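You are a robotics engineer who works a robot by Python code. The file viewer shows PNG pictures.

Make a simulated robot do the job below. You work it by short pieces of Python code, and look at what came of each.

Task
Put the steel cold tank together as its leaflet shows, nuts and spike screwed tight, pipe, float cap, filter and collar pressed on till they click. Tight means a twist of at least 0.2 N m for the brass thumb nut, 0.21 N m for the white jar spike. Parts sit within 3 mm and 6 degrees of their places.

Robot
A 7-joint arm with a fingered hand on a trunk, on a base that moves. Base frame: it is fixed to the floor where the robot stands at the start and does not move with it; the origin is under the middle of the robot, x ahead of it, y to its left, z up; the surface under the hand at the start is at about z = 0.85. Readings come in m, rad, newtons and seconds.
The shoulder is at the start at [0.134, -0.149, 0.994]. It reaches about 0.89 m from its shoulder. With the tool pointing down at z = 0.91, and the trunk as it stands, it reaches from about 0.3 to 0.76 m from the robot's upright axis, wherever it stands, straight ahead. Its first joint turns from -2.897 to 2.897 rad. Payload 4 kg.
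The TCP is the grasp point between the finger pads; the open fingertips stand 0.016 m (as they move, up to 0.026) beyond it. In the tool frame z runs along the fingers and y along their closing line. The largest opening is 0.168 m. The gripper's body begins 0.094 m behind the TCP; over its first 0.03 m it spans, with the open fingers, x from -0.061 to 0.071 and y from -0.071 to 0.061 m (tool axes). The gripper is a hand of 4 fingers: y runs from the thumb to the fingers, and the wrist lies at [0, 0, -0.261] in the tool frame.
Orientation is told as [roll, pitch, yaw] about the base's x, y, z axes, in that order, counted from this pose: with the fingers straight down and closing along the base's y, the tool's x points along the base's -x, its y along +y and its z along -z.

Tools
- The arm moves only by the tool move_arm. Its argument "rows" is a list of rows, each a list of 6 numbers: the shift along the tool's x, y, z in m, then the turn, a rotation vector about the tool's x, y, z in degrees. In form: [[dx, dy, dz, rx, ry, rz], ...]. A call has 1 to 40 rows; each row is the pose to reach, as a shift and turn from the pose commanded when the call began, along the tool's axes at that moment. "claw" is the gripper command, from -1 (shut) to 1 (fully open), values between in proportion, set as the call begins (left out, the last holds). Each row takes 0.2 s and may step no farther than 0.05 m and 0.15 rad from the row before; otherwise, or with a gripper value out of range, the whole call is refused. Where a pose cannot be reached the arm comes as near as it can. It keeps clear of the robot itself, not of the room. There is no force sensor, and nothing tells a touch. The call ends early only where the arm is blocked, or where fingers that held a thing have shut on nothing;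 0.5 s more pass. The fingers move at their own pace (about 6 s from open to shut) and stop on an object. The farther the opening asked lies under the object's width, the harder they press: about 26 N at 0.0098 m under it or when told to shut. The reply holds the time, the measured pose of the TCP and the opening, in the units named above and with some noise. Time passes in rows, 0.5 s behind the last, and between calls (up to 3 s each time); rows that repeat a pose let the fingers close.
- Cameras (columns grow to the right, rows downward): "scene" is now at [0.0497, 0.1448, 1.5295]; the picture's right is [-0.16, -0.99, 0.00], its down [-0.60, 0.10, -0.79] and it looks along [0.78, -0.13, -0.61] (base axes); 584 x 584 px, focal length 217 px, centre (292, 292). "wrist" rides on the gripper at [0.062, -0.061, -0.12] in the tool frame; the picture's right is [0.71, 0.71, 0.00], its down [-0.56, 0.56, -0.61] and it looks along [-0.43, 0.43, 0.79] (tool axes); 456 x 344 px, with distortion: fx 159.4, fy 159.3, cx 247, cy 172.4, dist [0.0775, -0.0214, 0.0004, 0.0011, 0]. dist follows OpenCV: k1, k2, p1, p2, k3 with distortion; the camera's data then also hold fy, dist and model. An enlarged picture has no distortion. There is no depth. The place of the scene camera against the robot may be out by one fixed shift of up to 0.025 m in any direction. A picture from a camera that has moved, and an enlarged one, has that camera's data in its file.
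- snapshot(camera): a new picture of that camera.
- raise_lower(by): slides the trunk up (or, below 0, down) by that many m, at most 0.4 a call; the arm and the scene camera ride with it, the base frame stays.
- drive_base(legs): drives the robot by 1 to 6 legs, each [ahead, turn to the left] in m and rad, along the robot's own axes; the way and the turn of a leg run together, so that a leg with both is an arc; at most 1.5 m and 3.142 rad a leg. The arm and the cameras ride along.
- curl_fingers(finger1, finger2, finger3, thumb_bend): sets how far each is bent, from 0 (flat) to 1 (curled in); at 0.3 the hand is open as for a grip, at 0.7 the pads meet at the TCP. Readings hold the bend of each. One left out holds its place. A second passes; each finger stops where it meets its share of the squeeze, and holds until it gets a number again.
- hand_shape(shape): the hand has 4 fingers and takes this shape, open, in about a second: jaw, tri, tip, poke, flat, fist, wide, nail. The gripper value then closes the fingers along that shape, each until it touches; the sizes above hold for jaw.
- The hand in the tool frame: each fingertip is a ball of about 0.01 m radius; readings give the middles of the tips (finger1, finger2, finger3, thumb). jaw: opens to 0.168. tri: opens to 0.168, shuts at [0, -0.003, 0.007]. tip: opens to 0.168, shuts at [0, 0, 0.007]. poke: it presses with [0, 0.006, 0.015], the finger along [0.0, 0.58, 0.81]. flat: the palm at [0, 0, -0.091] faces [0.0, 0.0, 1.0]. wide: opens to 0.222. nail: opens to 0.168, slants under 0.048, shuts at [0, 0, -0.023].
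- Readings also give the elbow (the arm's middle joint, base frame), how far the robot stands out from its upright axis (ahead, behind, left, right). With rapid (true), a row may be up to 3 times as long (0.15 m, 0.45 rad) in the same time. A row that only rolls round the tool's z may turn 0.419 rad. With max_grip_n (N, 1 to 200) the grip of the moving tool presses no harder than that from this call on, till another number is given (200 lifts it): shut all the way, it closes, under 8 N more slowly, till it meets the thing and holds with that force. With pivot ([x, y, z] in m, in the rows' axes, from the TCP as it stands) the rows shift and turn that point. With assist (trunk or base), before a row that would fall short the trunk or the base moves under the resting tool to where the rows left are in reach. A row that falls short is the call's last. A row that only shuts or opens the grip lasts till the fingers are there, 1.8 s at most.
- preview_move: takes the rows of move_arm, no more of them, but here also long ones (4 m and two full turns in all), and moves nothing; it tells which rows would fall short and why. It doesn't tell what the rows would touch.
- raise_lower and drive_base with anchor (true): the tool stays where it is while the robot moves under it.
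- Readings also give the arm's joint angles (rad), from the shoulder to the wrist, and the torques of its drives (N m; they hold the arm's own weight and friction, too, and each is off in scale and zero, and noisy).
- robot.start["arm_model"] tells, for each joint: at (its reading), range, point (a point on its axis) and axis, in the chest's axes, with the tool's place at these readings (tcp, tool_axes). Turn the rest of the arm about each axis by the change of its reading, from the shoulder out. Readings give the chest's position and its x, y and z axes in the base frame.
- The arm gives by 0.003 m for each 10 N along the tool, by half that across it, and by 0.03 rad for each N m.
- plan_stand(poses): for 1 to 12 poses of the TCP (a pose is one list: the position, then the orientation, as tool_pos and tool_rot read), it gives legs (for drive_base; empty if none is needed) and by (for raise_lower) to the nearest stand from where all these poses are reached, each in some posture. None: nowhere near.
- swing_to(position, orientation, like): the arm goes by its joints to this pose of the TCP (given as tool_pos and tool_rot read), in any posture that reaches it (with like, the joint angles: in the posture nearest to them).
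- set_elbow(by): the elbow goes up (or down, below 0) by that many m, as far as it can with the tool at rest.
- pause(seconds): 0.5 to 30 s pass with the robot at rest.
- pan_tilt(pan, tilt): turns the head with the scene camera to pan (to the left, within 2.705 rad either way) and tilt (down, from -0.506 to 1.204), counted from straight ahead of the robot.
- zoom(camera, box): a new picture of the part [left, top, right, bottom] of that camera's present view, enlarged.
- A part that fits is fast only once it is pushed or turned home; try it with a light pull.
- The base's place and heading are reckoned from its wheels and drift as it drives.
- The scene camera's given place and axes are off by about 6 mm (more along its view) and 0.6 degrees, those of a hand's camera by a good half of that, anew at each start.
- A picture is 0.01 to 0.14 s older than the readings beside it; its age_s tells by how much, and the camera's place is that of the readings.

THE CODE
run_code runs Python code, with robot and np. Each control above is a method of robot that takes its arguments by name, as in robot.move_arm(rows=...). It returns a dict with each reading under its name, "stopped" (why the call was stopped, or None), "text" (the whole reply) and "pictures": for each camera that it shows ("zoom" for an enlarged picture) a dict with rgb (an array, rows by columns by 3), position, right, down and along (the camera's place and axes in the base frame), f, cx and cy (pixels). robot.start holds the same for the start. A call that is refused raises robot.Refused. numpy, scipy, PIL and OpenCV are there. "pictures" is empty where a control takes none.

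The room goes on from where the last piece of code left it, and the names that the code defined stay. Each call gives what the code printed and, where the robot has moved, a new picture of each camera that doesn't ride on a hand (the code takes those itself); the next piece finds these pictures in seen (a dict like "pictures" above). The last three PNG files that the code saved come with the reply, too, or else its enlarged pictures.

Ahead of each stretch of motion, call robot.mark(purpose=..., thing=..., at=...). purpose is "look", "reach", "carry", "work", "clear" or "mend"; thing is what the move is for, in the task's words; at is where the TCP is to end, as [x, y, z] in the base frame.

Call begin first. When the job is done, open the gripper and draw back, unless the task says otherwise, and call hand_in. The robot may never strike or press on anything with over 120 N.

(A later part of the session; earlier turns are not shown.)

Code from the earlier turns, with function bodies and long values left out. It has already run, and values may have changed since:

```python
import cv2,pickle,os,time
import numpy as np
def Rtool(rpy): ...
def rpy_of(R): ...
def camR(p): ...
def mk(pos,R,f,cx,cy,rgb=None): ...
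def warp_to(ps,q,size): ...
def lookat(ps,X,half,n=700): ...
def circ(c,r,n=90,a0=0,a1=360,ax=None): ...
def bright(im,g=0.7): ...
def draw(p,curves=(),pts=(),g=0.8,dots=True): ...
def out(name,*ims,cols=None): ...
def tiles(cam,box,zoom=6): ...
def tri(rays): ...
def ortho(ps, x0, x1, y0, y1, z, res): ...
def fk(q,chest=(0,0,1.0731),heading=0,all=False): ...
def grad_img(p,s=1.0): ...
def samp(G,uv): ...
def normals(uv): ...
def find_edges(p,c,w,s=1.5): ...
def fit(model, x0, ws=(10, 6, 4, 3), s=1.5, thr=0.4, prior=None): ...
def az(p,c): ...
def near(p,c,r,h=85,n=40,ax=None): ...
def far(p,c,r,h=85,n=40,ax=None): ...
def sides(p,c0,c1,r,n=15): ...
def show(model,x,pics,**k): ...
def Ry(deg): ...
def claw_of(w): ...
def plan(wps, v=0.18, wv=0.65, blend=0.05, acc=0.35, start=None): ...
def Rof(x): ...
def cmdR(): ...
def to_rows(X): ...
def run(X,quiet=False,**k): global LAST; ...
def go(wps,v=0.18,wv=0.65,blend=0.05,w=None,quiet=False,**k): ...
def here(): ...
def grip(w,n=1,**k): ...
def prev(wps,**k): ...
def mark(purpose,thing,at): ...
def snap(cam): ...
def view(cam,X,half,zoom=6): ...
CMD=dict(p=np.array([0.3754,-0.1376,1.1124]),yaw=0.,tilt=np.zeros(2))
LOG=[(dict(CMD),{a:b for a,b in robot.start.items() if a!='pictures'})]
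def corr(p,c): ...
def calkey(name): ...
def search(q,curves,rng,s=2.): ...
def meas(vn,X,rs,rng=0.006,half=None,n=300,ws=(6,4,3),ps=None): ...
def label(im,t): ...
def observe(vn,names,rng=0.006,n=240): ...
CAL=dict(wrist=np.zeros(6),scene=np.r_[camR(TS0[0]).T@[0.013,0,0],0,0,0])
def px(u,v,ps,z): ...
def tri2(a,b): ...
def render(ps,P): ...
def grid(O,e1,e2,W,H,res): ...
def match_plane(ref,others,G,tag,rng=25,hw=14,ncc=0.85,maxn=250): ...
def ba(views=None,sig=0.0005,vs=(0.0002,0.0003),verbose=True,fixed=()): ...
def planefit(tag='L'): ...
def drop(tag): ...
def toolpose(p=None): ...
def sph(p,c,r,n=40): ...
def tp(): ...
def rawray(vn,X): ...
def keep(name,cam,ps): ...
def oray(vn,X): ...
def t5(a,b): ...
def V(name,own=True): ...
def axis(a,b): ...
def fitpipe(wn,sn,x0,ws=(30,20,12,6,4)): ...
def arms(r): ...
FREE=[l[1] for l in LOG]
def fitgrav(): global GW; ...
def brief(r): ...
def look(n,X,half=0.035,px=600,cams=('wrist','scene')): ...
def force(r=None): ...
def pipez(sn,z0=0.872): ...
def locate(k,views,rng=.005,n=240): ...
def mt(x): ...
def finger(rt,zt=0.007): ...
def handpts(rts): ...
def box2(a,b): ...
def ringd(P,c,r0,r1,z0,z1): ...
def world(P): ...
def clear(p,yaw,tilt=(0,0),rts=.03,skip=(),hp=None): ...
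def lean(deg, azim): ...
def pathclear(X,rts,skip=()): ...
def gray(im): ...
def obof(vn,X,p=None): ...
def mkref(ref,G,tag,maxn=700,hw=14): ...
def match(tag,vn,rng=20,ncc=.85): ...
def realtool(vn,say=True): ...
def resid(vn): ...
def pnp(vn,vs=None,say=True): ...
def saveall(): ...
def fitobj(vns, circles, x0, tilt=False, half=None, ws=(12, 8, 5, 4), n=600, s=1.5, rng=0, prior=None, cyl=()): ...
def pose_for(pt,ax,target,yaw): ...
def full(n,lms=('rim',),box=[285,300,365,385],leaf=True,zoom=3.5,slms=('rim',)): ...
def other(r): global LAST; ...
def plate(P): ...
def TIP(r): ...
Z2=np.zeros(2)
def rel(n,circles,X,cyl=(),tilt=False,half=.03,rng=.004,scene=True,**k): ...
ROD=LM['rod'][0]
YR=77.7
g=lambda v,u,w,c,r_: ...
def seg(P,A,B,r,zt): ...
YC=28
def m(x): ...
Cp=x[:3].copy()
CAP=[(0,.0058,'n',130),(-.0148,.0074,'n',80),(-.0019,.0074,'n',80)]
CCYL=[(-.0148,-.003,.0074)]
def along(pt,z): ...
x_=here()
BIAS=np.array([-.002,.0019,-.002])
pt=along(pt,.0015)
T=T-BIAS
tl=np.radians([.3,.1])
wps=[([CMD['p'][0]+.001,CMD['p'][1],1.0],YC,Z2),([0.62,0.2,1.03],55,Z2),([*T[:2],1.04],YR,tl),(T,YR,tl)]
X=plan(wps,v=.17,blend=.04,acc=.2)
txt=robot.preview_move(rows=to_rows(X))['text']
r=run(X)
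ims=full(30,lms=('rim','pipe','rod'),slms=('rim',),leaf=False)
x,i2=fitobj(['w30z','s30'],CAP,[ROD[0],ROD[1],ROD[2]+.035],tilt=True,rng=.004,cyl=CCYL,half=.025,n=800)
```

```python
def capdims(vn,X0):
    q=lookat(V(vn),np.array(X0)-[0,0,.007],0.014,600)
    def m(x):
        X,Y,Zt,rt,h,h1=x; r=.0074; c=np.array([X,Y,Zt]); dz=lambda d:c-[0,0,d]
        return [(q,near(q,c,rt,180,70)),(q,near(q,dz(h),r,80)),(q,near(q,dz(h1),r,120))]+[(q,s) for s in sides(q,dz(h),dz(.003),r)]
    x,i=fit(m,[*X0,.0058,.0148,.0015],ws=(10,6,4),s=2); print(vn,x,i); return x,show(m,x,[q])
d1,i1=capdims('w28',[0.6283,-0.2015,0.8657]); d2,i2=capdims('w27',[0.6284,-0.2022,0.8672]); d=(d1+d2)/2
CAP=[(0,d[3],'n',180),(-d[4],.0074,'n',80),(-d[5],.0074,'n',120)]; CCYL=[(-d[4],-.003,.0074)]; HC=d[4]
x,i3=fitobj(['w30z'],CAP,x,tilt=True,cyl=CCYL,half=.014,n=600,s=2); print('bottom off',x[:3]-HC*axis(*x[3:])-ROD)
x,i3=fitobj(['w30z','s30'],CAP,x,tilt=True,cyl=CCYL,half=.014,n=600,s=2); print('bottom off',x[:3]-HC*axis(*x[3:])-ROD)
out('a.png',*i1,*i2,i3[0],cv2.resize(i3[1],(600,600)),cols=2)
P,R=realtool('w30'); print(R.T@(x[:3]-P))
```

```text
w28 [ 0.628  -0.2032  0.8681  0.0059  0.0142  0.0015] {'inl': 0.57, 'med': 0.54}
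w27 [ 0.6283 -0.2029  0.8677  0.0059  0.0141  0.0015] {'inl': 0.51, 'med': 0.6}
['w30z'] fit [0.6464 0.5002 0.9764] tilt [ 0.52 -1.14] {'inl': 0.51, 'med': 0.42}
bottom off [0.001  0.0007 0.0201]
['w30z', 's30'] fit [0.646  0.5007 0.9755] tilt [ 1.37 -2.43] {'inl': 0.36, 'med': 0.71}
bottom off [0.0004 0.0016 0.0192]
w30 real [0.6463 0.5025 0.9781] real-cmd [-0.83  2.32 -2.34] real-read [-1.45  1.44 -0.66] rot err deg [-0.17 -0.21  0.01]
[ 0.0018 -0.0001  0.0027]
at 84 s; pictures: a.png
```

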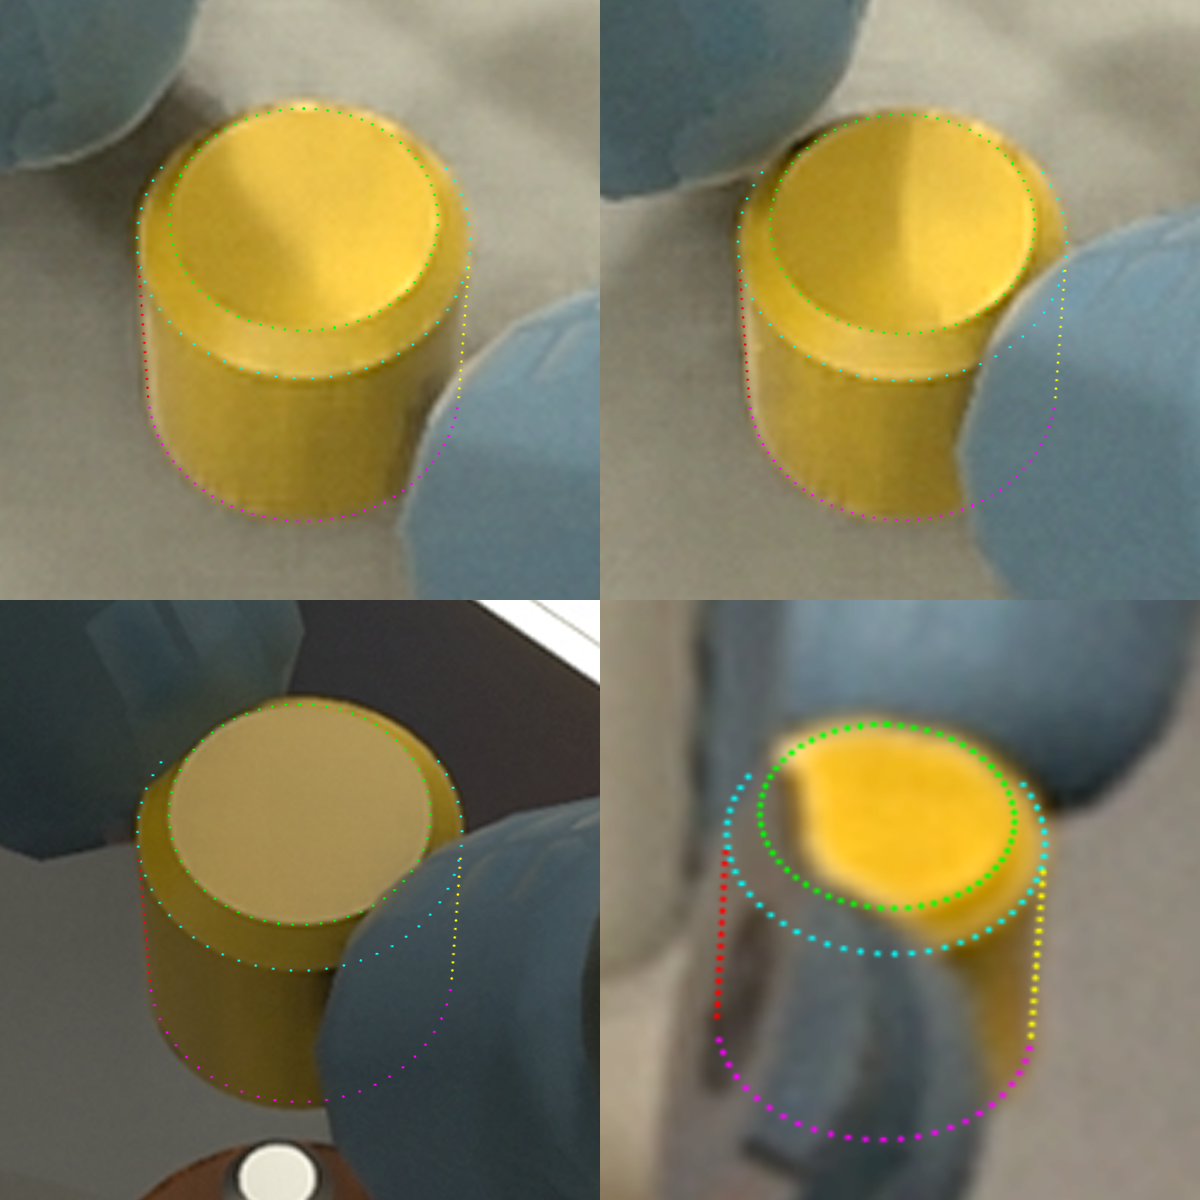

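```python
T=T+[-.0005,-.0010,0]; tl=tl+np.radians([-1.2,-.6])
r=go([(T-[0,0,.008],YR,tl),(T-[0,0,.017],YR,tl)],v=0.02,blend=.005); print(r['fingertips'])
ims=full(31,lms=('rim','pipe'),slms=('rim',),leaf=False)
keep('w31z','wrist',view('wrist',ROD+[0,0,.005],0.02)); CAL[('view','w31z')]=CAL[('view','w31')]
x,i2=fitobj(['w31z','s31'],CAP,[ROD[0],ROD[1],ROD[2]+.0165],tilt=False,rng=.003,cyl=CCYL,half=.022,n=700); print('bottom off',x[:3]-[0,0,HC]-ROD)
x1,_=fitobj(['w31z'],CAP,x,tilt=True,cyl=CCYL,half=.014,s=2); print('bottom off',x1[:3]-HC*axis(*x1[3:])-ROD)
out('a.png',i2[0],cv2.resize(i2[1],(700,700)))
```

```text
t 85.5 stop None cmd [0.6467 0.4992 0.9635] 77.7 err mm [ 1.5  0.7 -2. ] rot [-0.92  0.92 77.69] gap 0.0123 Fup [-0.7  0.7]
  q [1.513, -1.778, 1.028, 0.51, -0.581, 1.611, -1.716] tq [-0.07, 0.3, -18.7, -6.0, 0.0, -0.02, 0.11] chest [0.1277, 0.2961, 1.0723]
[[0.1023, 0.0006, 0.0022], [0.0, 0.0153, 0.0055], [-0.1026, 0.0002, 0.0026], [0.0001, -0.0136, 0.0063]]
w31 resid mm {'rim': 0.06, 'pipe': 0.07}
w31 real [0.6462 0.501  0.9612] real-cmd [-0.43  1.77 -2.3 ] real-read [-1.96  1.09 -0.32] rot err deg [-0.34 -0.19 -0.02]
s31 resid mm {'rim': 0.0}
['w31z', 's31'] fit [0.6462 0.4988 0.9591] tilt [] {'inl': 0.44, 'med': 0.72}
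bottom off [ 0.0009 -0.001   0.0027]
['w31z'] fit [0.6464 0.4985 0.9596] tilt [0.   0.31] {'inl': 0.63, 'med': 0.37}
bottom off [ 0.0011 -0.0013  0.0033]
at 85 s; pictures: scene, a.png
```

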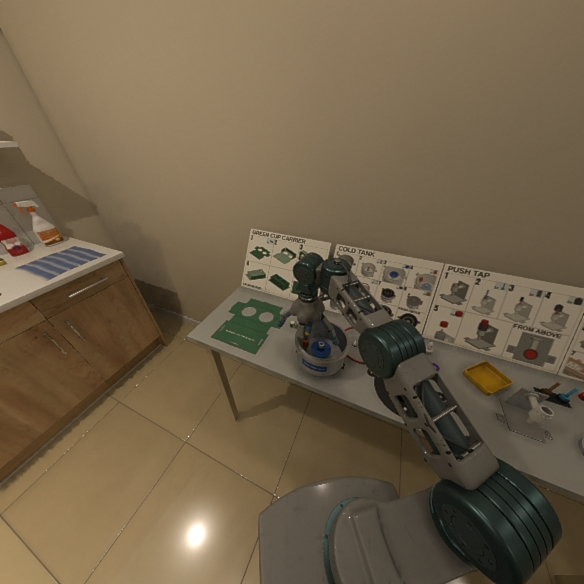

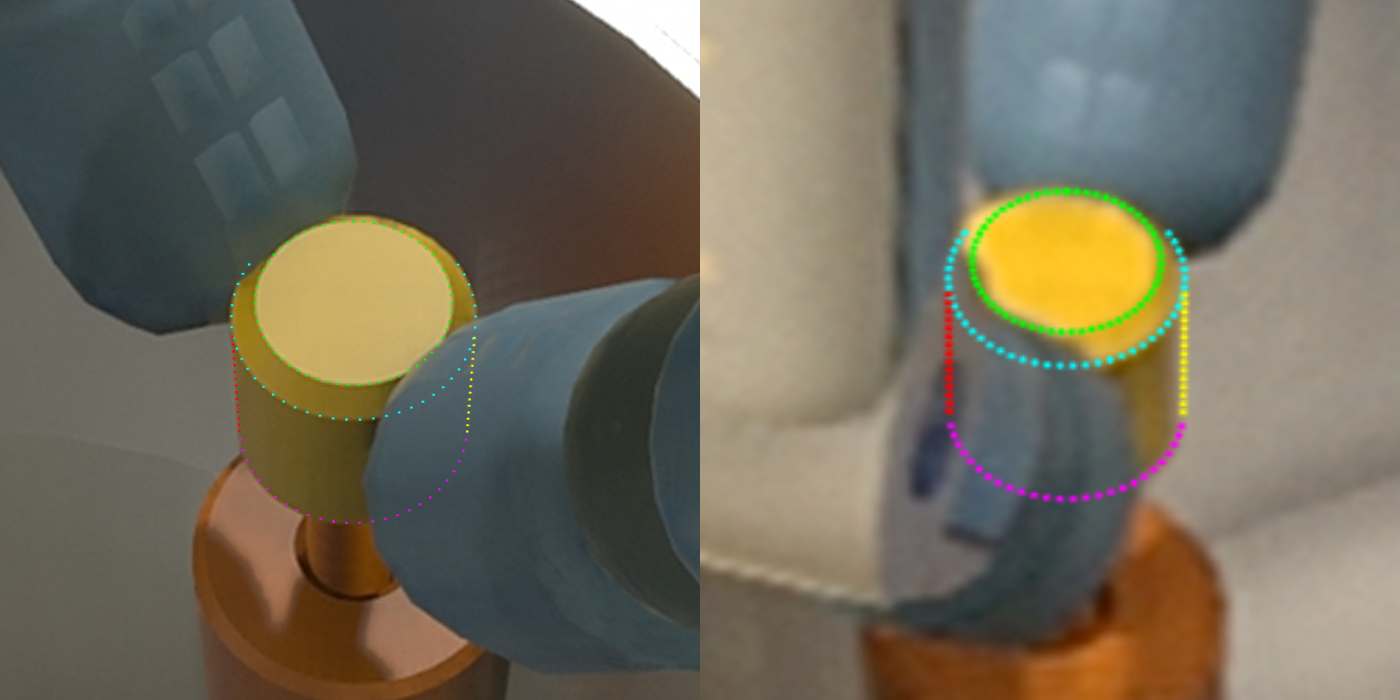

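```python
T=T+[-.0008,.0008,0]
mark('work','yellow float cap',T-[0,0,.033])
x0_=here(); X=np.array([np.r_[T-[0,0,d_],np.radians(YR),tl] for d_ in(.0175,.018,.0195,.0215,.0235,.025)])
r=run(X); print(r['fingertips'])
def capcheck(n,z):
    ims=full(n,lms=('rim','pipe'),slms=('rim',),leaf=False); w='w%dz'%n
    keep(w,'wrist',view('wrist',ROD+[0,0,.003],0.02)); CAL[('view',w)]=CAL[('view','w%d'%n)]
    x,i2=fitobj([w,'s%d'%n],CAP,[ROD[0],ROD[1],ROD[2]+z],tilt=False,rng=.004,cyl=CCYL,half=.022,n=600); print('top off',x[:3]-ROD)
    x1,_=fitobj([w],CAP,x,tilt=True,cyl=CCYL,half=.014,s=2); P,R=realtool(w,False); print('top off',x1[:3]-ROD,'in tool',R.T@(x1[:3]-P))
    out('a.png',i2[0],cv2.resize(i2[1],(600,600)))
capcheck(32,.009)
```

```text
t 87.1 stop None cmd [0.6459 0.5    0.9555] 77.7 err mm [ 0.8  1.1 -2.5] rot [-0.92  0.92 77.69] gap 0.0123 Fup [-0.1 -1.5]
  q [1.532, -1.798, 1.061, 0.478, -0.595, 1.609, -1.703] tq [0.33, -0.38, -18.57, -6.58, 0.01, 0.03, 0.13] chest [0.1276, 0.2961, 1.0723]
[[0.1023, 0.0006, 0.0022], [0.0, 0.0153, 0.0055], [-0.1026, 0.0002, 0.0026], [0.0001, -0.0136, 0.0063]]
w32 resid mm {'rim': 0.08, 'pipe': 0.09}
w32 real [0.6452 0.5018 0.9532] real-cmd [-0.72  1.78 -2.27] real-read [-1.54  0.69  0.2 ] rot err deg [-0.2  -0.19  0.03]
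s32 resid mm {'rim': 0.01}
['w32z', 's32'] fit [0.645  0.4997 0.9509] tilt [] {'inl': 0.44, 'med': 0.66}
top off [-0.0003 -0.0001  0.0088]
['w32z'] fit [0.6453 0.4993 0.9517] tilt [0.17 0.41] {'inl': 0.59, 'med': 0.37}
top off [ 0.0001 -0.0005  0.0095] in tool [ 0.0024 -0.0006  0.0016]
at 87 s; pictures: scene, a.png
```

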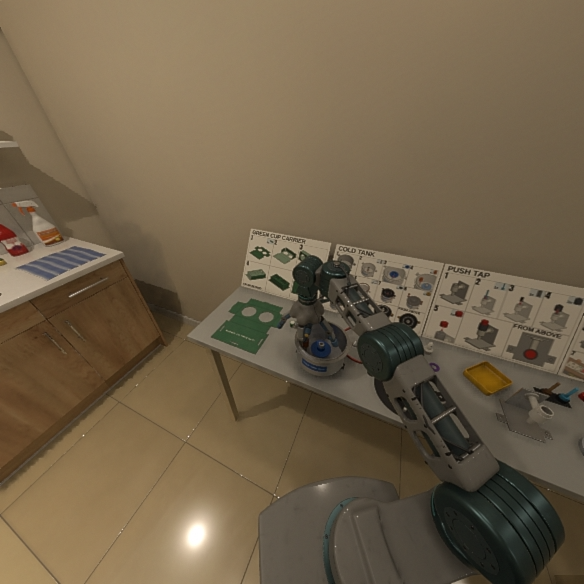

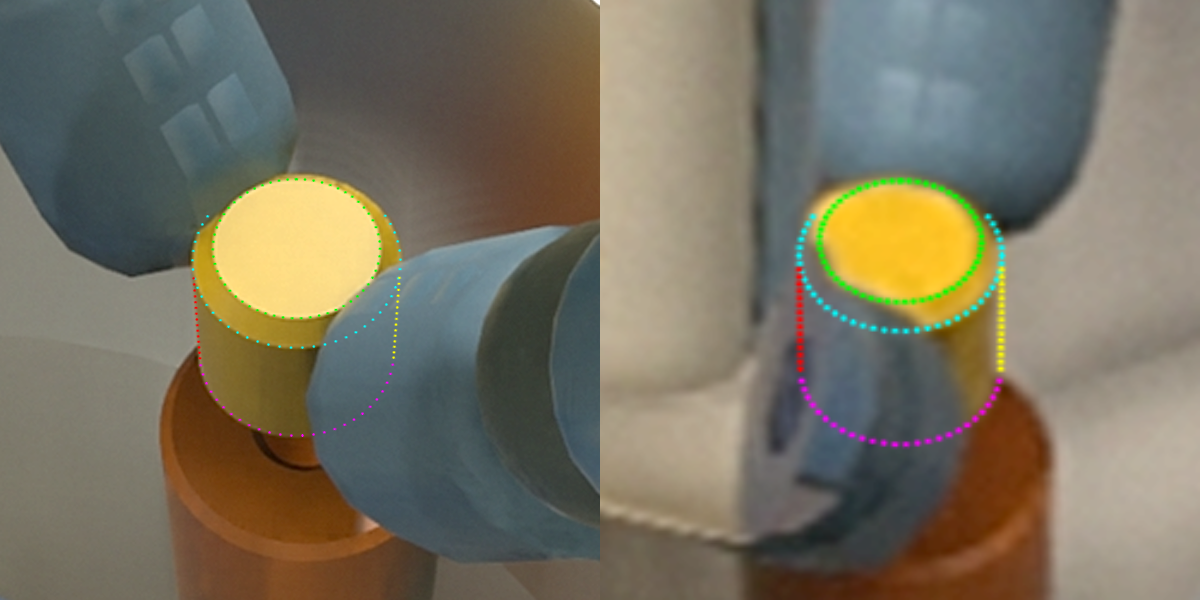

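```python
X=np.array([np.r_[T-[0,0,d_],np.radians(YR),tl] for d_ in(.025,.0255,.027,.029,.031,.0325,.0335)])
r=run(X,claw=-1,max_grip_n=20); print(r['fingertips'])
capcheck(33,.004)
```

```text
t 88.6 stop None cmd [0.6459 0.5    0.947 ] 77.7 err mm [ 0.4 -0.3  2.6] rot [-1.09  0.57 77.52] gap 0.0123 Fup [9.  8.9]
  q [1.55, -1.812, 1.082, 0.452, -0.606, 1.609, -1.693] tq [0.14, -1.28, -13.91, -3.71, -0.15, 0.35, 0.16] chest [0.1274, 0.296, 1.0724]
[[0.0983, 0.0, 0.004], [0.0, 0.0153, 0.0055], [-0.0981, 0.0001, 0.0046], [0.0, -0.0113, 0.0046]]
w33 resid mm {'rim': 0.07, 'pipe': 0.08}
w33 real [0.6453 0.5013 0.9489] real-cmd [-0.6   1.28  1.95] real-read [-1.02  1.59 -0.68] rot err deg [ 0.01 -0.46 -0.03]
s33 resid mm {'rim': 0.0}
['w33z', 's33'] fit [0.6445 0.4995 0.9485] tilt [] {'inl': 0.32, 'med': 0.87}
top off [-0.0008 -0.0003  0.0063]
['w33z'] fit [0.6447 0.4991 0.949 ] tilt [-2.17  0.52] {'inl': 0.51, 'med': 0.33}
top off [-0.0005 -0.0007  0.0069] in tool [ 0.0023  0.0001 -0.0001]
at 89 s; pictures: scene, a.png
```

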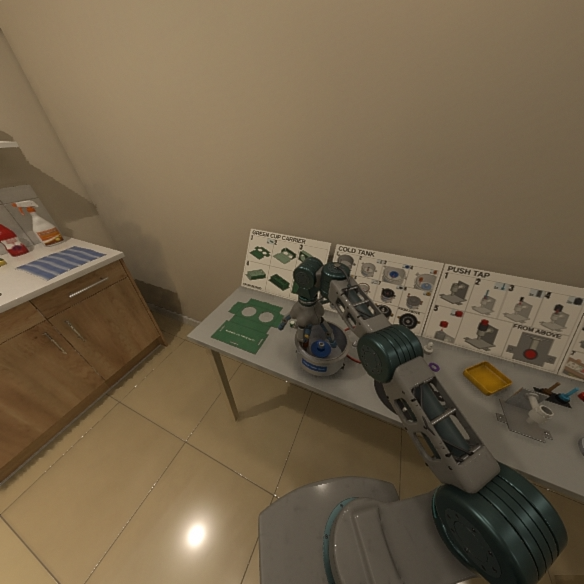

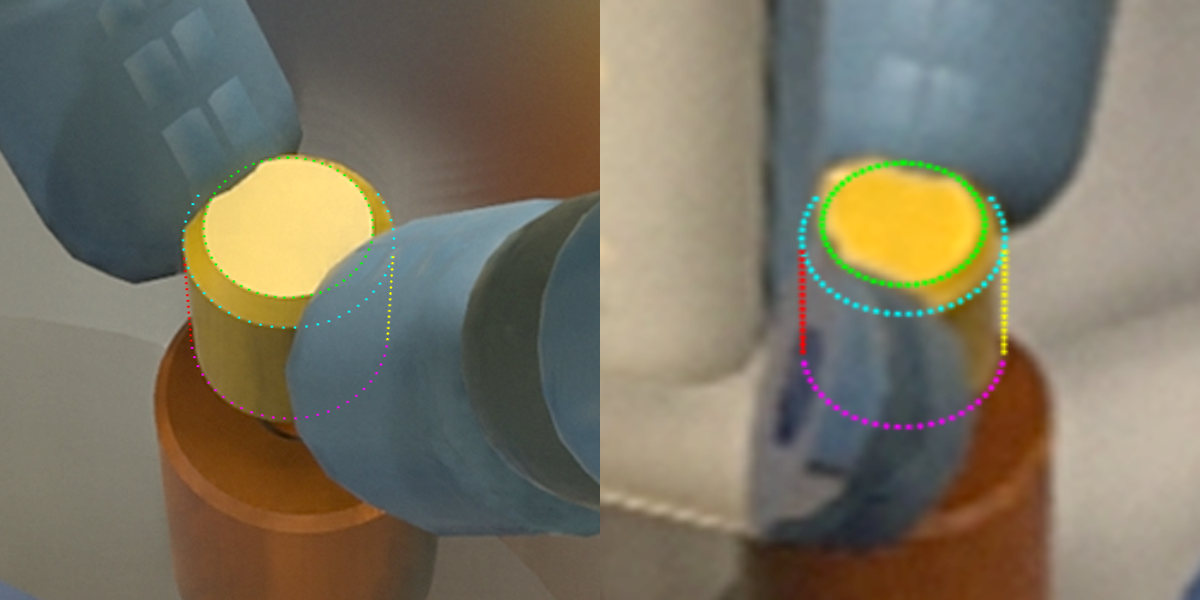

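```python
X=np.array([np.r_[T-[0,0,d_],np.radians(YR),tl] for d_ in(.0345,.0355,.0365)])
r=run(X); print(r['fingertips'])
capcheck(34,.005)
```

```text
t 89.5 stop None cmd [0.6459 0.5    0.944 ] 77.7 err mm [1.3 0.9 4.9] rot [-1.15  0.57 77.52] gap 0.0123 Fup [11.  10.7]
  q [1.552, -1.813, 1.091, 0.443, -0.609, 1.609, -1.691] tq [-0.56, -1.45, -12.86, -3.24, -0.24, 0.4, 0.13] chest [0.1273, 0.2959, 1.0724]
[[0.0983, 0.0, 0.004], [0.0, 0.0153, 0.0055], [-0.0981, 0.0001, 0.0046], [0.0, -0.0113, 0.0046]]
w34 resid mm {'rim': 0.34, 'pipe': 0.33}
w34 real [0.6462 0.5009 0.9497] real-cmd [0.34 0.93 5.7 ] real-read [-0.98  0.04  0.78] rot err deg [ 0.15 -0.56 -0.07]
s34 resid mm {'rim': 0.01}
['w34z', 's34'] fit [0.6449 0.5    0.948 ] tilt [] {'inl': 0.32, 'med': 1.15}
top off [-0.0003  0.0003  0.0059]
['w34z'] fit [0.6459 0.4987 0.9506] tilt [-0.36 -0.01] {'inl': 0.53, 'med': 0.29}
top off [ 0.0006 -0.0011  0.0084] in tool [ 0.0022 -0.0002 -0.0009]
at 89 s; pictures: scene, a.png
```

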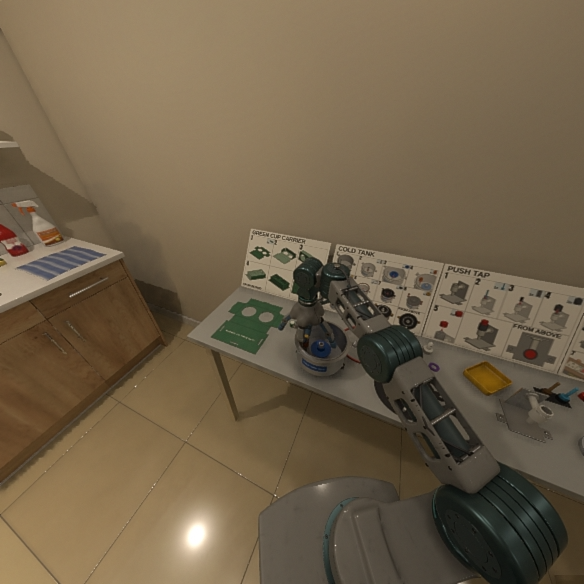

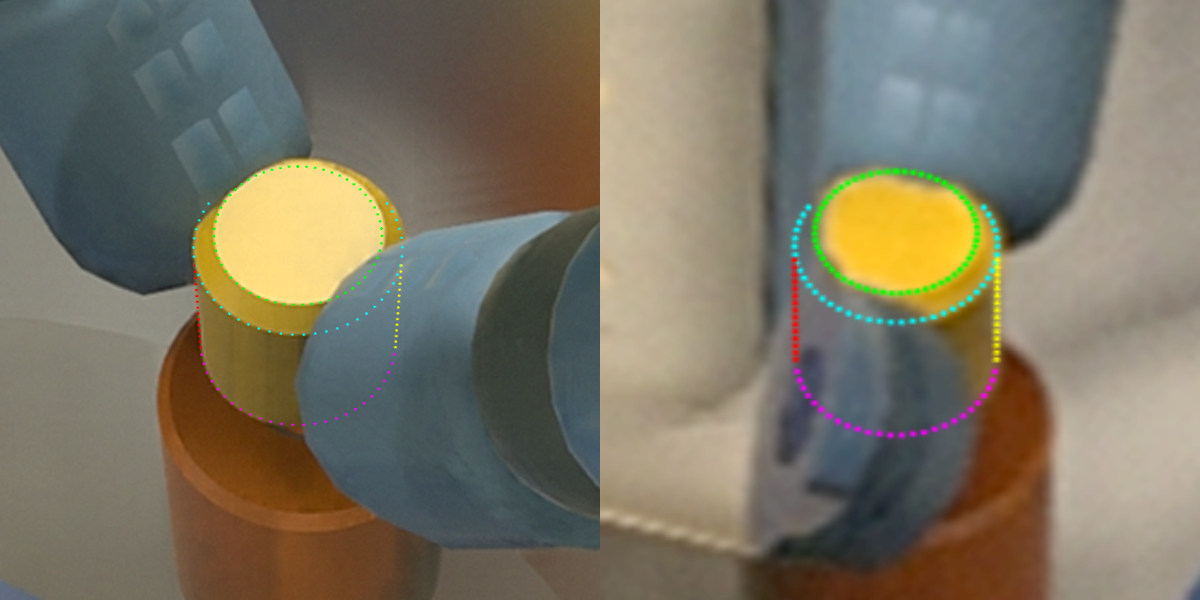

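```python
X=np.array([np.r_[T-[0,0,d_],np.radians(YR),tl] for d_ in(.034,.030,.027,.025,.024)])
r=run(X); print(r['fingertips'])
capcheck(35,.007)
```

```text
t 90.7 stop None cmd [0.6459 0.5    0.9565] 77.7 err mm [ 0.   0.6 -2.9] rot [-0.92  0.86 77.75] gap 0.0122 Fup [ 0.4 -0.1]
  q [1.531, -1.794, 1.054, 0.485, -0.602, 1.609, -1.696] tq [-0.03, -0.14, -18.24, -6.19, 0.06, 0.19, 0.11] chest [0.1276, 0.2961, 1.0723]
[[0.0983, 0.0, 0.004], [-0.0001, 0.0145, 0.0065], [-0.0981, 0.0001, 0.0046], [-0.0004, -0.0141, 0.0046]]
w35 resid mm {'rim': 0.09, 'pipe': 0.1}
w35 real [0.6452 0.5011 0.9547] real-cmd [-0.67  1.13 -1.74] real-read [-0.69  0.54  1.13] rot err deg [-0.18 -0.21  0.01]
s35 resid mm {'rim': 0.01}
['w35z', 's35'] fit [0.6446 0.4994 0.9527] tilt [] {'inl': 0.23, 'med': 1.2}
top off [-0.0007 -0.0004  0.0105]
['w35z'] fit [0.645  0.4987 0.9538] tilt [-1.96 -0.95] {'inl': 0.49, 'med': 0.41}
top off [-0.0003 -0.001   0.0116] in tool [ 0.0024 -0.0002  0.001 ]
at 91 s; pictures: scene, a.png
```

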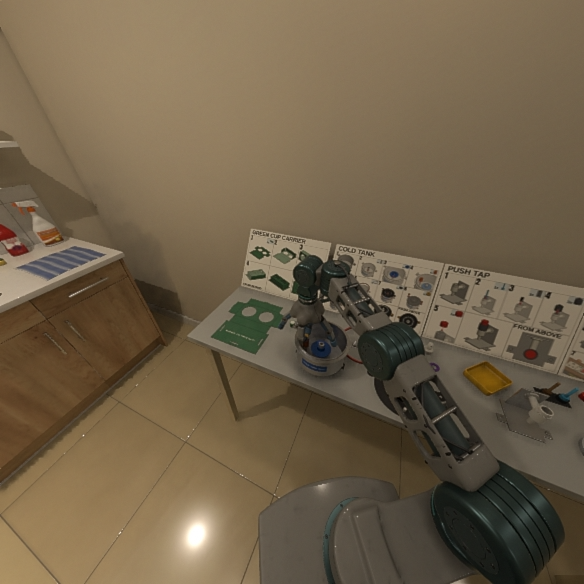

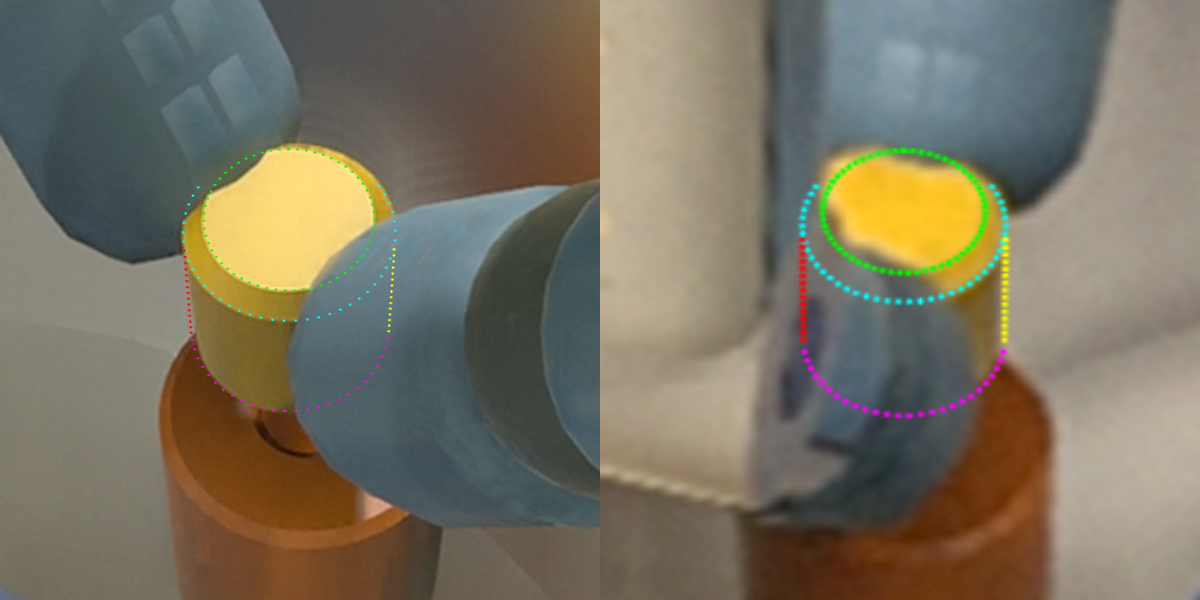

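```python
mark('work','yellow float cap',T-[0,0,.017])
tl=tl+np.radians([0,1.2])
r=go([(T+[.0002,.0002,-.017],YR,tl)],v=0.02,wv=.1); print(r['fingertips'])
capcheck(36,.017)
```

```text
t 91.7 stop None cmd [0.6461 0.5002 0.9635] 77.7 err mm [ 0.3 -0.  -0.9] rot [ 0.34  1.26 77.64] gap 0.0121 Fup [ 0.5 -0.3]
  q [1.466, -1.735, 0.986, 0.586, -0.574, 1.593, -1.721] tq [0.05, -0.09, -17.88, -6.31, 0.11, 0.16, 0.1] chest [0.1275, 0.2961, 1.0723]
[[0.0983, 0.0, 0.004], [-0.0001, 0.0145, 0.0065], [-0.0967, -0.0002, 0.0054], [0.0004, -0.013, 0.006]]
w36 resid mm {'rim': 0.1, 'pipe': 0.1}
w36 real [0.6451 0.5018 0.9629] real-cmd [-1.03  1.57 -0.55] real-read [-1.35  1.59  0.33] rot err deg [-0.44 -0.18  0.09]
s36 resid mm {'rim': 0.02}
['w36z', 's36'] fit [0.6444 0.5    0.9607] tilt [] {'inl': 0.36, 'med': 0.71}
top off [-0.0008  0.0002  0.0185]
['w36z'] fit [0.6449 0.4994 0.9618] tilt [-0.52  0.82] {'inl': 0.51, 'med': 0.46}
top off [-0.0003 -0.0004  0.0197] in tool [ 0.0023 -0.0004  0.0011]
at 92 s; pictures: scene, a.png
```

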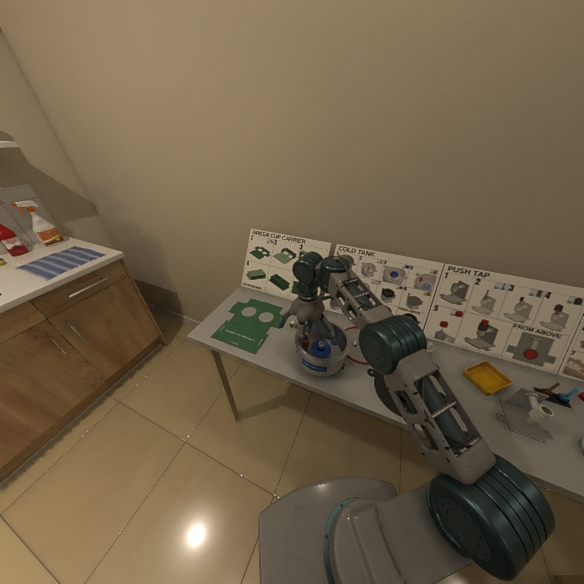

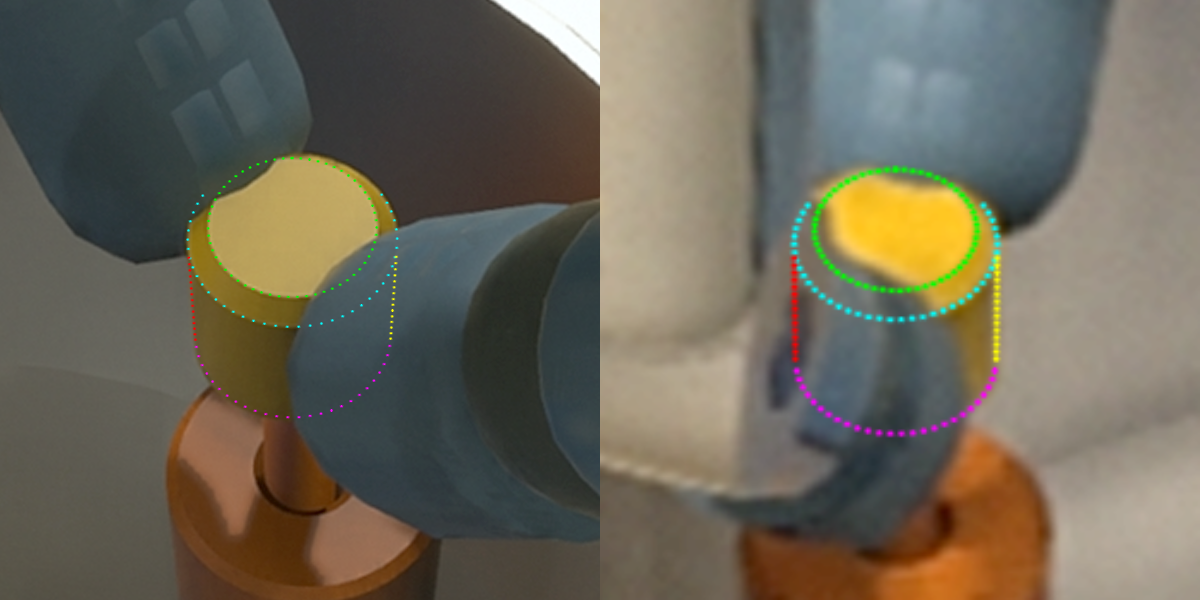

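```python
T=T+[.0006,.0002,0]
mark('work','yellow float cap',T-[0,0,.042])
r=go([(T-[0,0,.0285],YR,tl)],v=0.015)
if force().mean()<3:
    r=go([(T-[0,0,.0425],YR,tl)],v=0.015,claw=-1,max_grip_n=200); print(r['fingertips'])
capcheck(37,.005)
```

```text
t 93.0 stop None cmd [0.6465 0.5002 0.952 ] 77.7 err mm [ 0.   0.2 -1.7] rot [ 0.34  1.26 77.75] gap 0.012 Fup [0.1 1.9]
  q [1.496, -1.759, 1.037, 0.534, -0.592, 1.593, -1.709] tq [-0.21, -0.03, -18.36, -5.68, 0.02, -0.05, 0.13] chest [0.1276, 0.296, 1.0723]
t 94.4 stop None cmd [0.6465 0.5002 0.938 ] 77.7 err mm [ 0.4 -1.1  5. ] rot [ 0.11  0.97 77.52] gap 0.014 Fup [17.3 16.4]
  q [1.518, -1.775, 1.07, 0.501, -0.606, 1.588, -1.696] tq [-0.14, -1.28, -9.62, -1.76, -0.21, 0.15, 0.12] chest [0.1284, 0.2966, 1.0723]
[[0.0983, 0.0, 0.004], [0.0004, 0.0139, 0.0052], [-0.0967, -0.0002, 0.0054], [0.0004, -0.0119, 0.0048]]
w37 resid mm {'rim': 0.09, 'pipe': 0.1}
w37 real [0.6458 0.5013 0.943 ] real-cmd [-0.67  1.1   5.08] real-read [-1.09  2.21  0.05] rot err deg [ 0.05 -0.37 -0.14]
s37 resid mm {'rim': 0.02}
['w37z', 's37'] fit [0.6453 0.4994 0.9476] tilt [] {'inl': 0.48, 'med': 0.58}
top off [ 0.     -0.0003  0.0054]
['w37z'] fit [0.6456 0.4991 0.9483] tilt [0.06 0.1 ] {'inl': 0.68, 'med': 0.24}
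top off [ 0.0003 -0.0007  0.0061] in tool [ 0.0023 -0.0002 -0.0052]
at 94 s; pictures: scene, a.png
```

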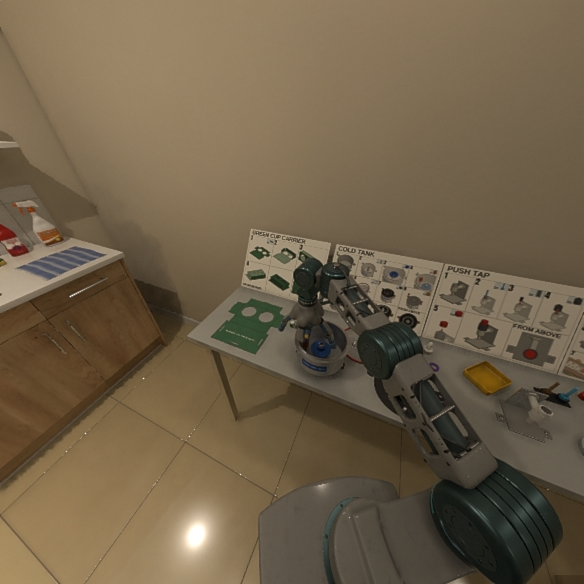

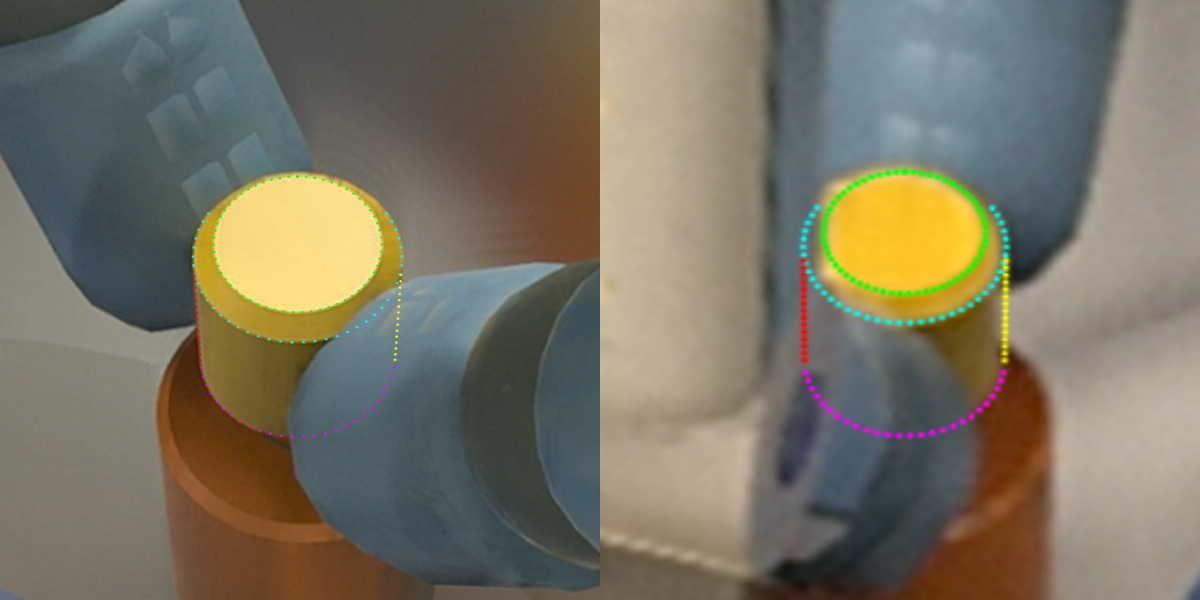

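```python
r=go([([*T[:2],0.9478],YR,tl)],v=0.015); print(r['fingertips'])
capcheck(38,.006)
```

```text
t 95.5 stop None cmd [0.6465 0.5002 0.9478] 77.7 err mm [ 0.7 -0.1 -3.5] rot [ 0.29  1.09 77.69] gap 0.0139 Fup [0.4 0.7]
  q [1.506, -1.765, 1.052, 0.524, -0.606, 1.588, -1.698] tq [0.27, -1.2, -18.25, -6.0, -0.2, 0.61, 0.16] chest [0.1288, 0.2963, 1.0726]
[[0.0983, 0.0, 0.004], [0.0004, 0.0139, 0.0052], [-0.0967, -0.0002, 0.0054], [-0.0002, -0.013, 0.0058]]
w38 resid mm {'rim': 0.07, 'pipe': 0.09}
w38 real [0.6457 0.5014 0.9446] real-cmd [-0.78  1.17 -3.2 ] real-read [-1.51  1.29  0.3 ] rot err deg [-0.24 -0.11 -0.05]
s38 resid mm {'rim': 0.01}
['w38z', 's38'] fit [0.6453 0.4994 0.9477] tilt [] {'inl': 0.49, 'med': 0.59}
top off [ 0.0001 -0.0004  0.0055]
['w38z'] fit [0.6456 0.499  0.9484] tilt [-0.03  0.03] {'inl': 0.62, 'med': 0.33}
top off [ 0.0004 -0.0008  0.0062] in tool [ 0.0024 -0.0004 -0.0037]
at 95 s; pictures: scene, a.png
```

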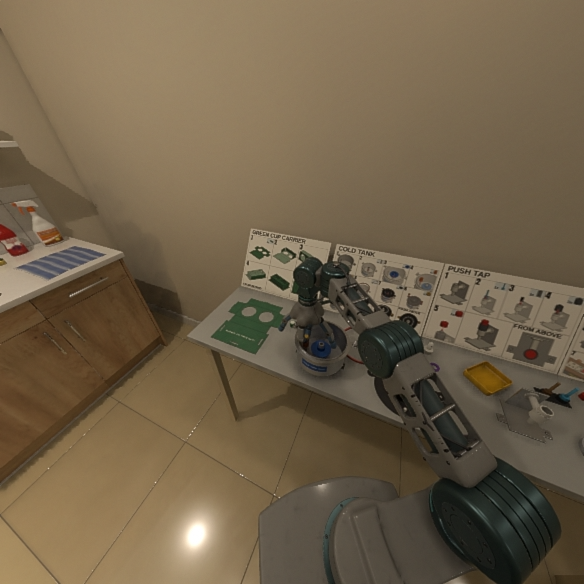

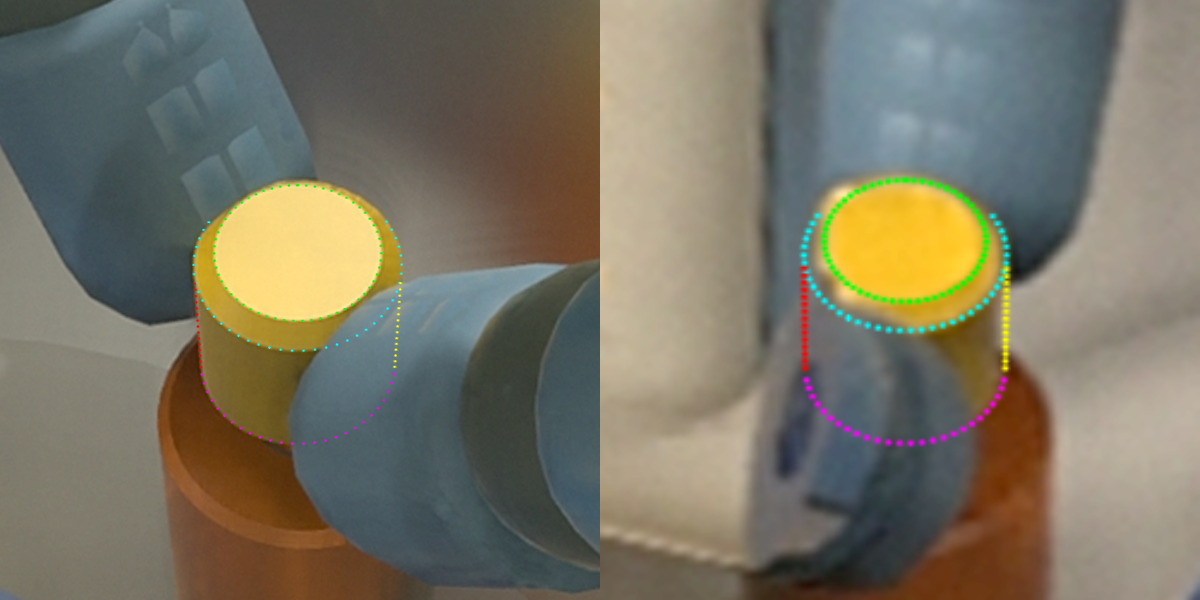

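```python
x_=here(); x_[2]=0.9501
r=run(np.array([(here()+x_)/2,x_])); print(r['fingertips'])
capcheck(39,.006)
```

```text
t 96.2 stop None cmd [0.6465 0.5002 0.9501] 77.7 err mm [ 0.  -1.9 -2.4] rot [ 0.34  1.26 77.64] gap 0.0136 Fup [-0.2  1.8]
  q [1.501, -1.761, 1.044, 0.531, -0.604, 1.588, -1.7] tq [-0.01, -0.63, -18.51, -5.7, -0.02, 0.3, 0.15] chest [0.1284, 0.2962, 1.0729]
[[0.0983, 0.0, 0.004], [0.0001, 0.0137, 0.0063], [-0.0967, -0.0002, 0.0054], [-0.0002, -0.0117, 0.0052]]
w39 resid mm {'rim': 0.07, 'pipe': 0.08}
w39 real [0.6455 0.5013 0.9474] real-cmd [-1.    1.08 -2.73] real-read [-1.02  2.99 -0.33] rot err deg [-0.22 -0.17  0.02]
s39 resid mm {'rim': 0.0}
['w39z', 's39'] fit [0.6449 0.4993 0.9504] tilt [] {'inl': 0.34, 'med': 0.99}
top off [-0.0004 -0.0005  0.0083]
['w39z'] fit [0.6452 0.4988 0.9513] tilt [-0.03 -0.86] {'inl': 0.65, 'med': 0.33}
top off [-0.     -0.001   0.0091] in tool [ 0.0026 -0.0003 -0.0038]
at 96 s; pictures: scene, a.png
```

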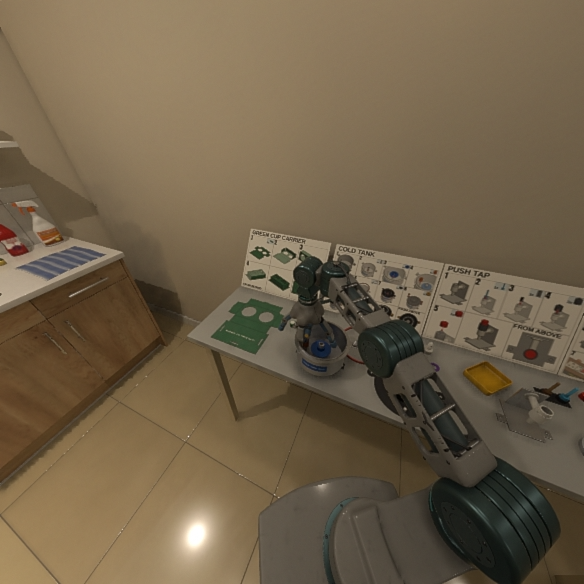

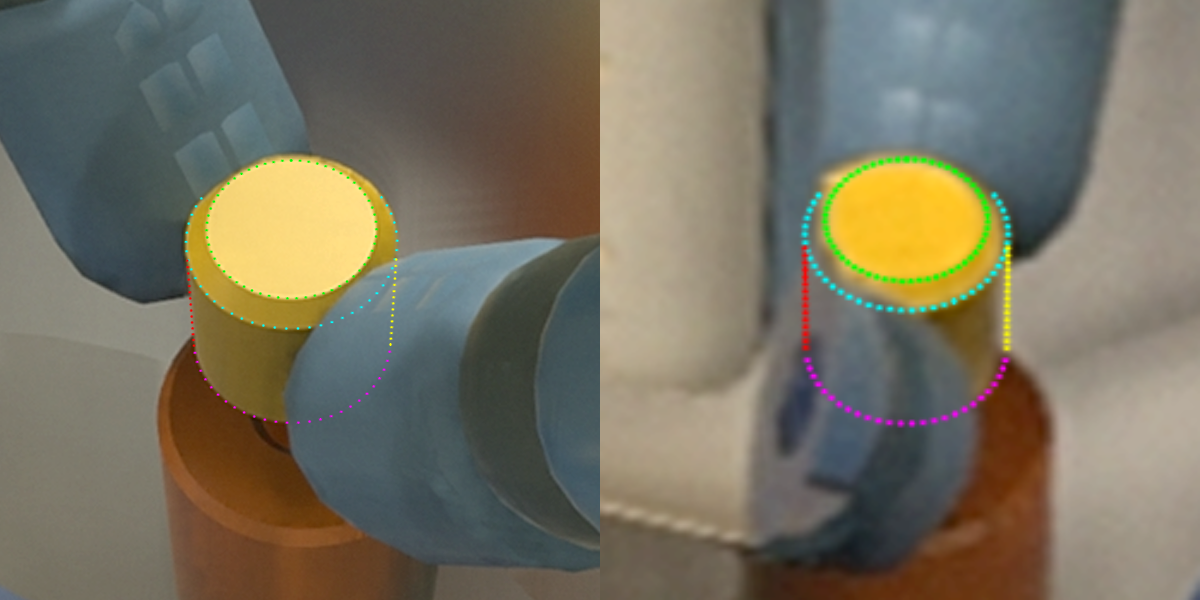

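```python
mark('work','yellow float cap',[*T[:2],0.938])
r=go([([T[0],T[1]+.0002,0.9592],YR,tl)],v=0.02)
capcheck(40,.018)
```

```text
t 97.0 stop None cmd [0.6465 0.5004 0.9592] 77.7 err mm [ 0.8 -0.2 -3.4] rot [ 0.4   1.15 77.86] gap 0.0136 Fup [-0.   0.9]
  q [1.473, -1.737, 1.007, 0.569, -0.595, 1.588, -1.703] tq [-0.42, 0.42, -18.26, -5.97, 0.17, 0.11, 0.09] chest [0.1284, 0.2962, 1.0728]
w40 resid mm {'rim': 0.4, 'pipe': 0.39}
w40 real [0.6456 0.5022 0.9571] real-cmd [-0.92  1.76 -2.07] real-read [-1.74  1.98  1.33] rot err deg [-0.24 -0.14  0.04]
s40 resid mm {'rim': 0.01}
['w40z', 's40'] fit [0.6445 0.5006 0.9594] tilt [] {'inl': 0.4, 'med': 0.77}
top off [-0.0007  0.0008  0.0172]
['w40z'] fit [0.6451 0.4997 0.961 ] tilt [ 0.26 -0.14] {'inl': 0.62, 'med': 0.37}
top off [-0.0001 -0.0001  0.0188] in tool [ 0.0026 -0.0001 -0.0038]
at 97 s; pictures: scene, a.png
```

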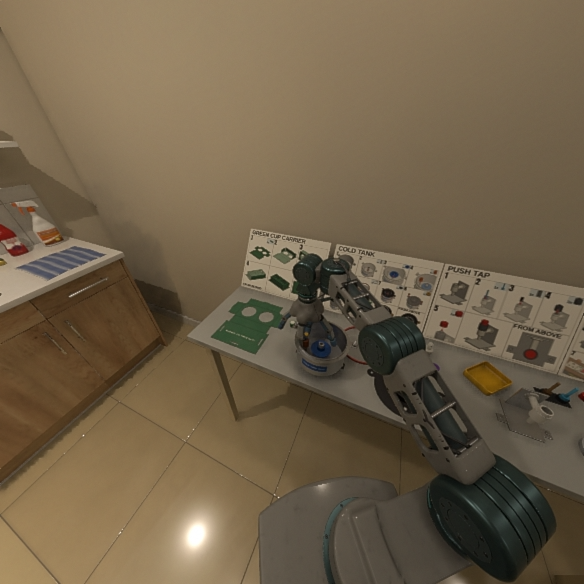

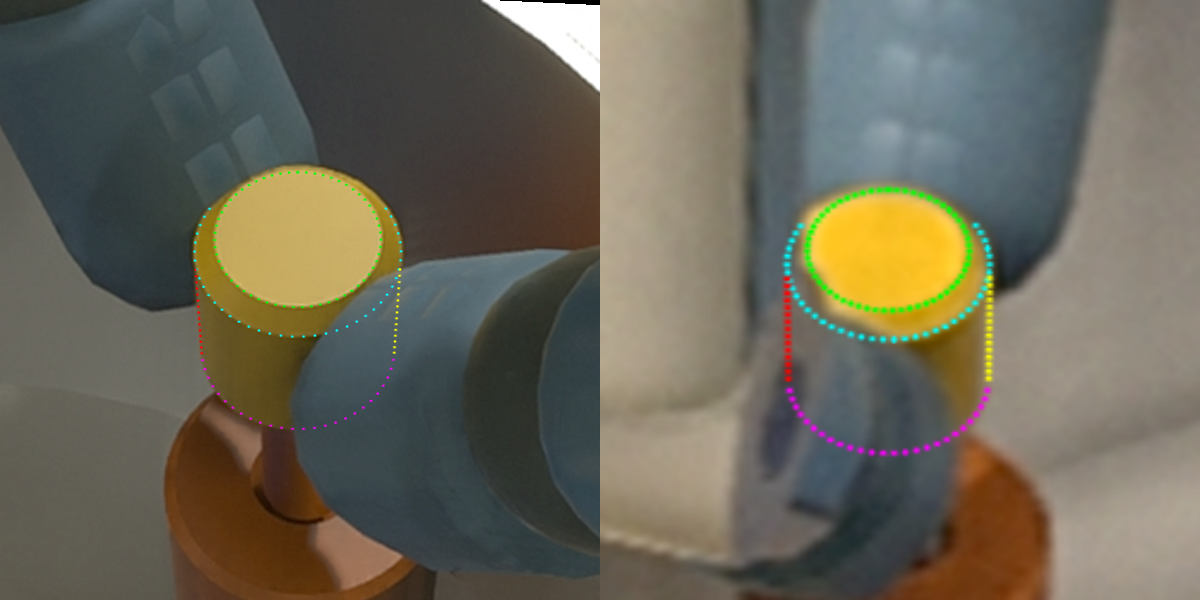

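```python
T=T+[.0003,-.0004,0]
r=go([([*T[:2],0.956],YR,tl),([*T[:2],0.948],YR,tl)],v=0.015,blend=.002)
if force().mean()<3:
    r=go([([*T[:2],0.9385],YR,tl)],v=0.015); print(r['fingertips'])
capcheck(41,.005)
```

```text
t 98.2 stop None cmd [0.6468 0.4998 0.948 ] 77.7 err mm [-0.1  0.4 -2.4] rot [ 0.46  1.38 77.69] gap 0.0136 Fup [ 0.4 -0. ]
  q [1.499, -1.758, 1.049, 0.529, -0.609, 1.588, -1.693] tq [-0.42, -1.01, -18.24, -6.2, -0.16, 0.01, 0.12] chest [0.1285, 0.2961, 1.0727]
t 99.2 stop None cmd [0.6468 0.4998 0.9385] 77.7 err mm [0.7 0.2 3.8] rot [ 0.06  1.09 77.69] gap 0.014 Fup [16.4 15.8]
  q [1.517, -1.772, 1.072, 0.501, -0.62, 1.587, -1.686] tq [-0.4, -1.39, -10.11, -1.94, -0.2, 0.1, 0.14] chest [0.1263, 0.2971, 1.0745]
[[0.0983, 0.0, 0.004], [-0.0001, 0.0144, 0.0041], [-0.0967, -0.0002, 0.0054], [-0.0002, -0.0117, 0.0052]]
w41 resid mm {'rim': 0.07, 'pipe': 0.07}
w41 real [0.6456 0.5015 0.9421] real-cmd [-1.19  1.64  3.61] real-read [-1.91  1.45 -0.19] rot err deg [-0.05 -0.4  -0.08]
s41 resid mm {'rim': 0.02}
['w41z', 's41'] fit [0.6452 0.4994 0.9475] tilt [] {'inl': 0.49, 'med': 0.55}
top off [-0.     -0.0003  0.0054]
['w41z'] fit [0.6454 0.4992 0.9479] tilt [-0.17  0.37] {'inl': 0.69, 'med': 0.22}
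top off [ 0.0002 -0.0006  0.0058] in tool [ 0.0023 -0.0003 -0.0058]
at 99 s; pictures: scene, a.png
```

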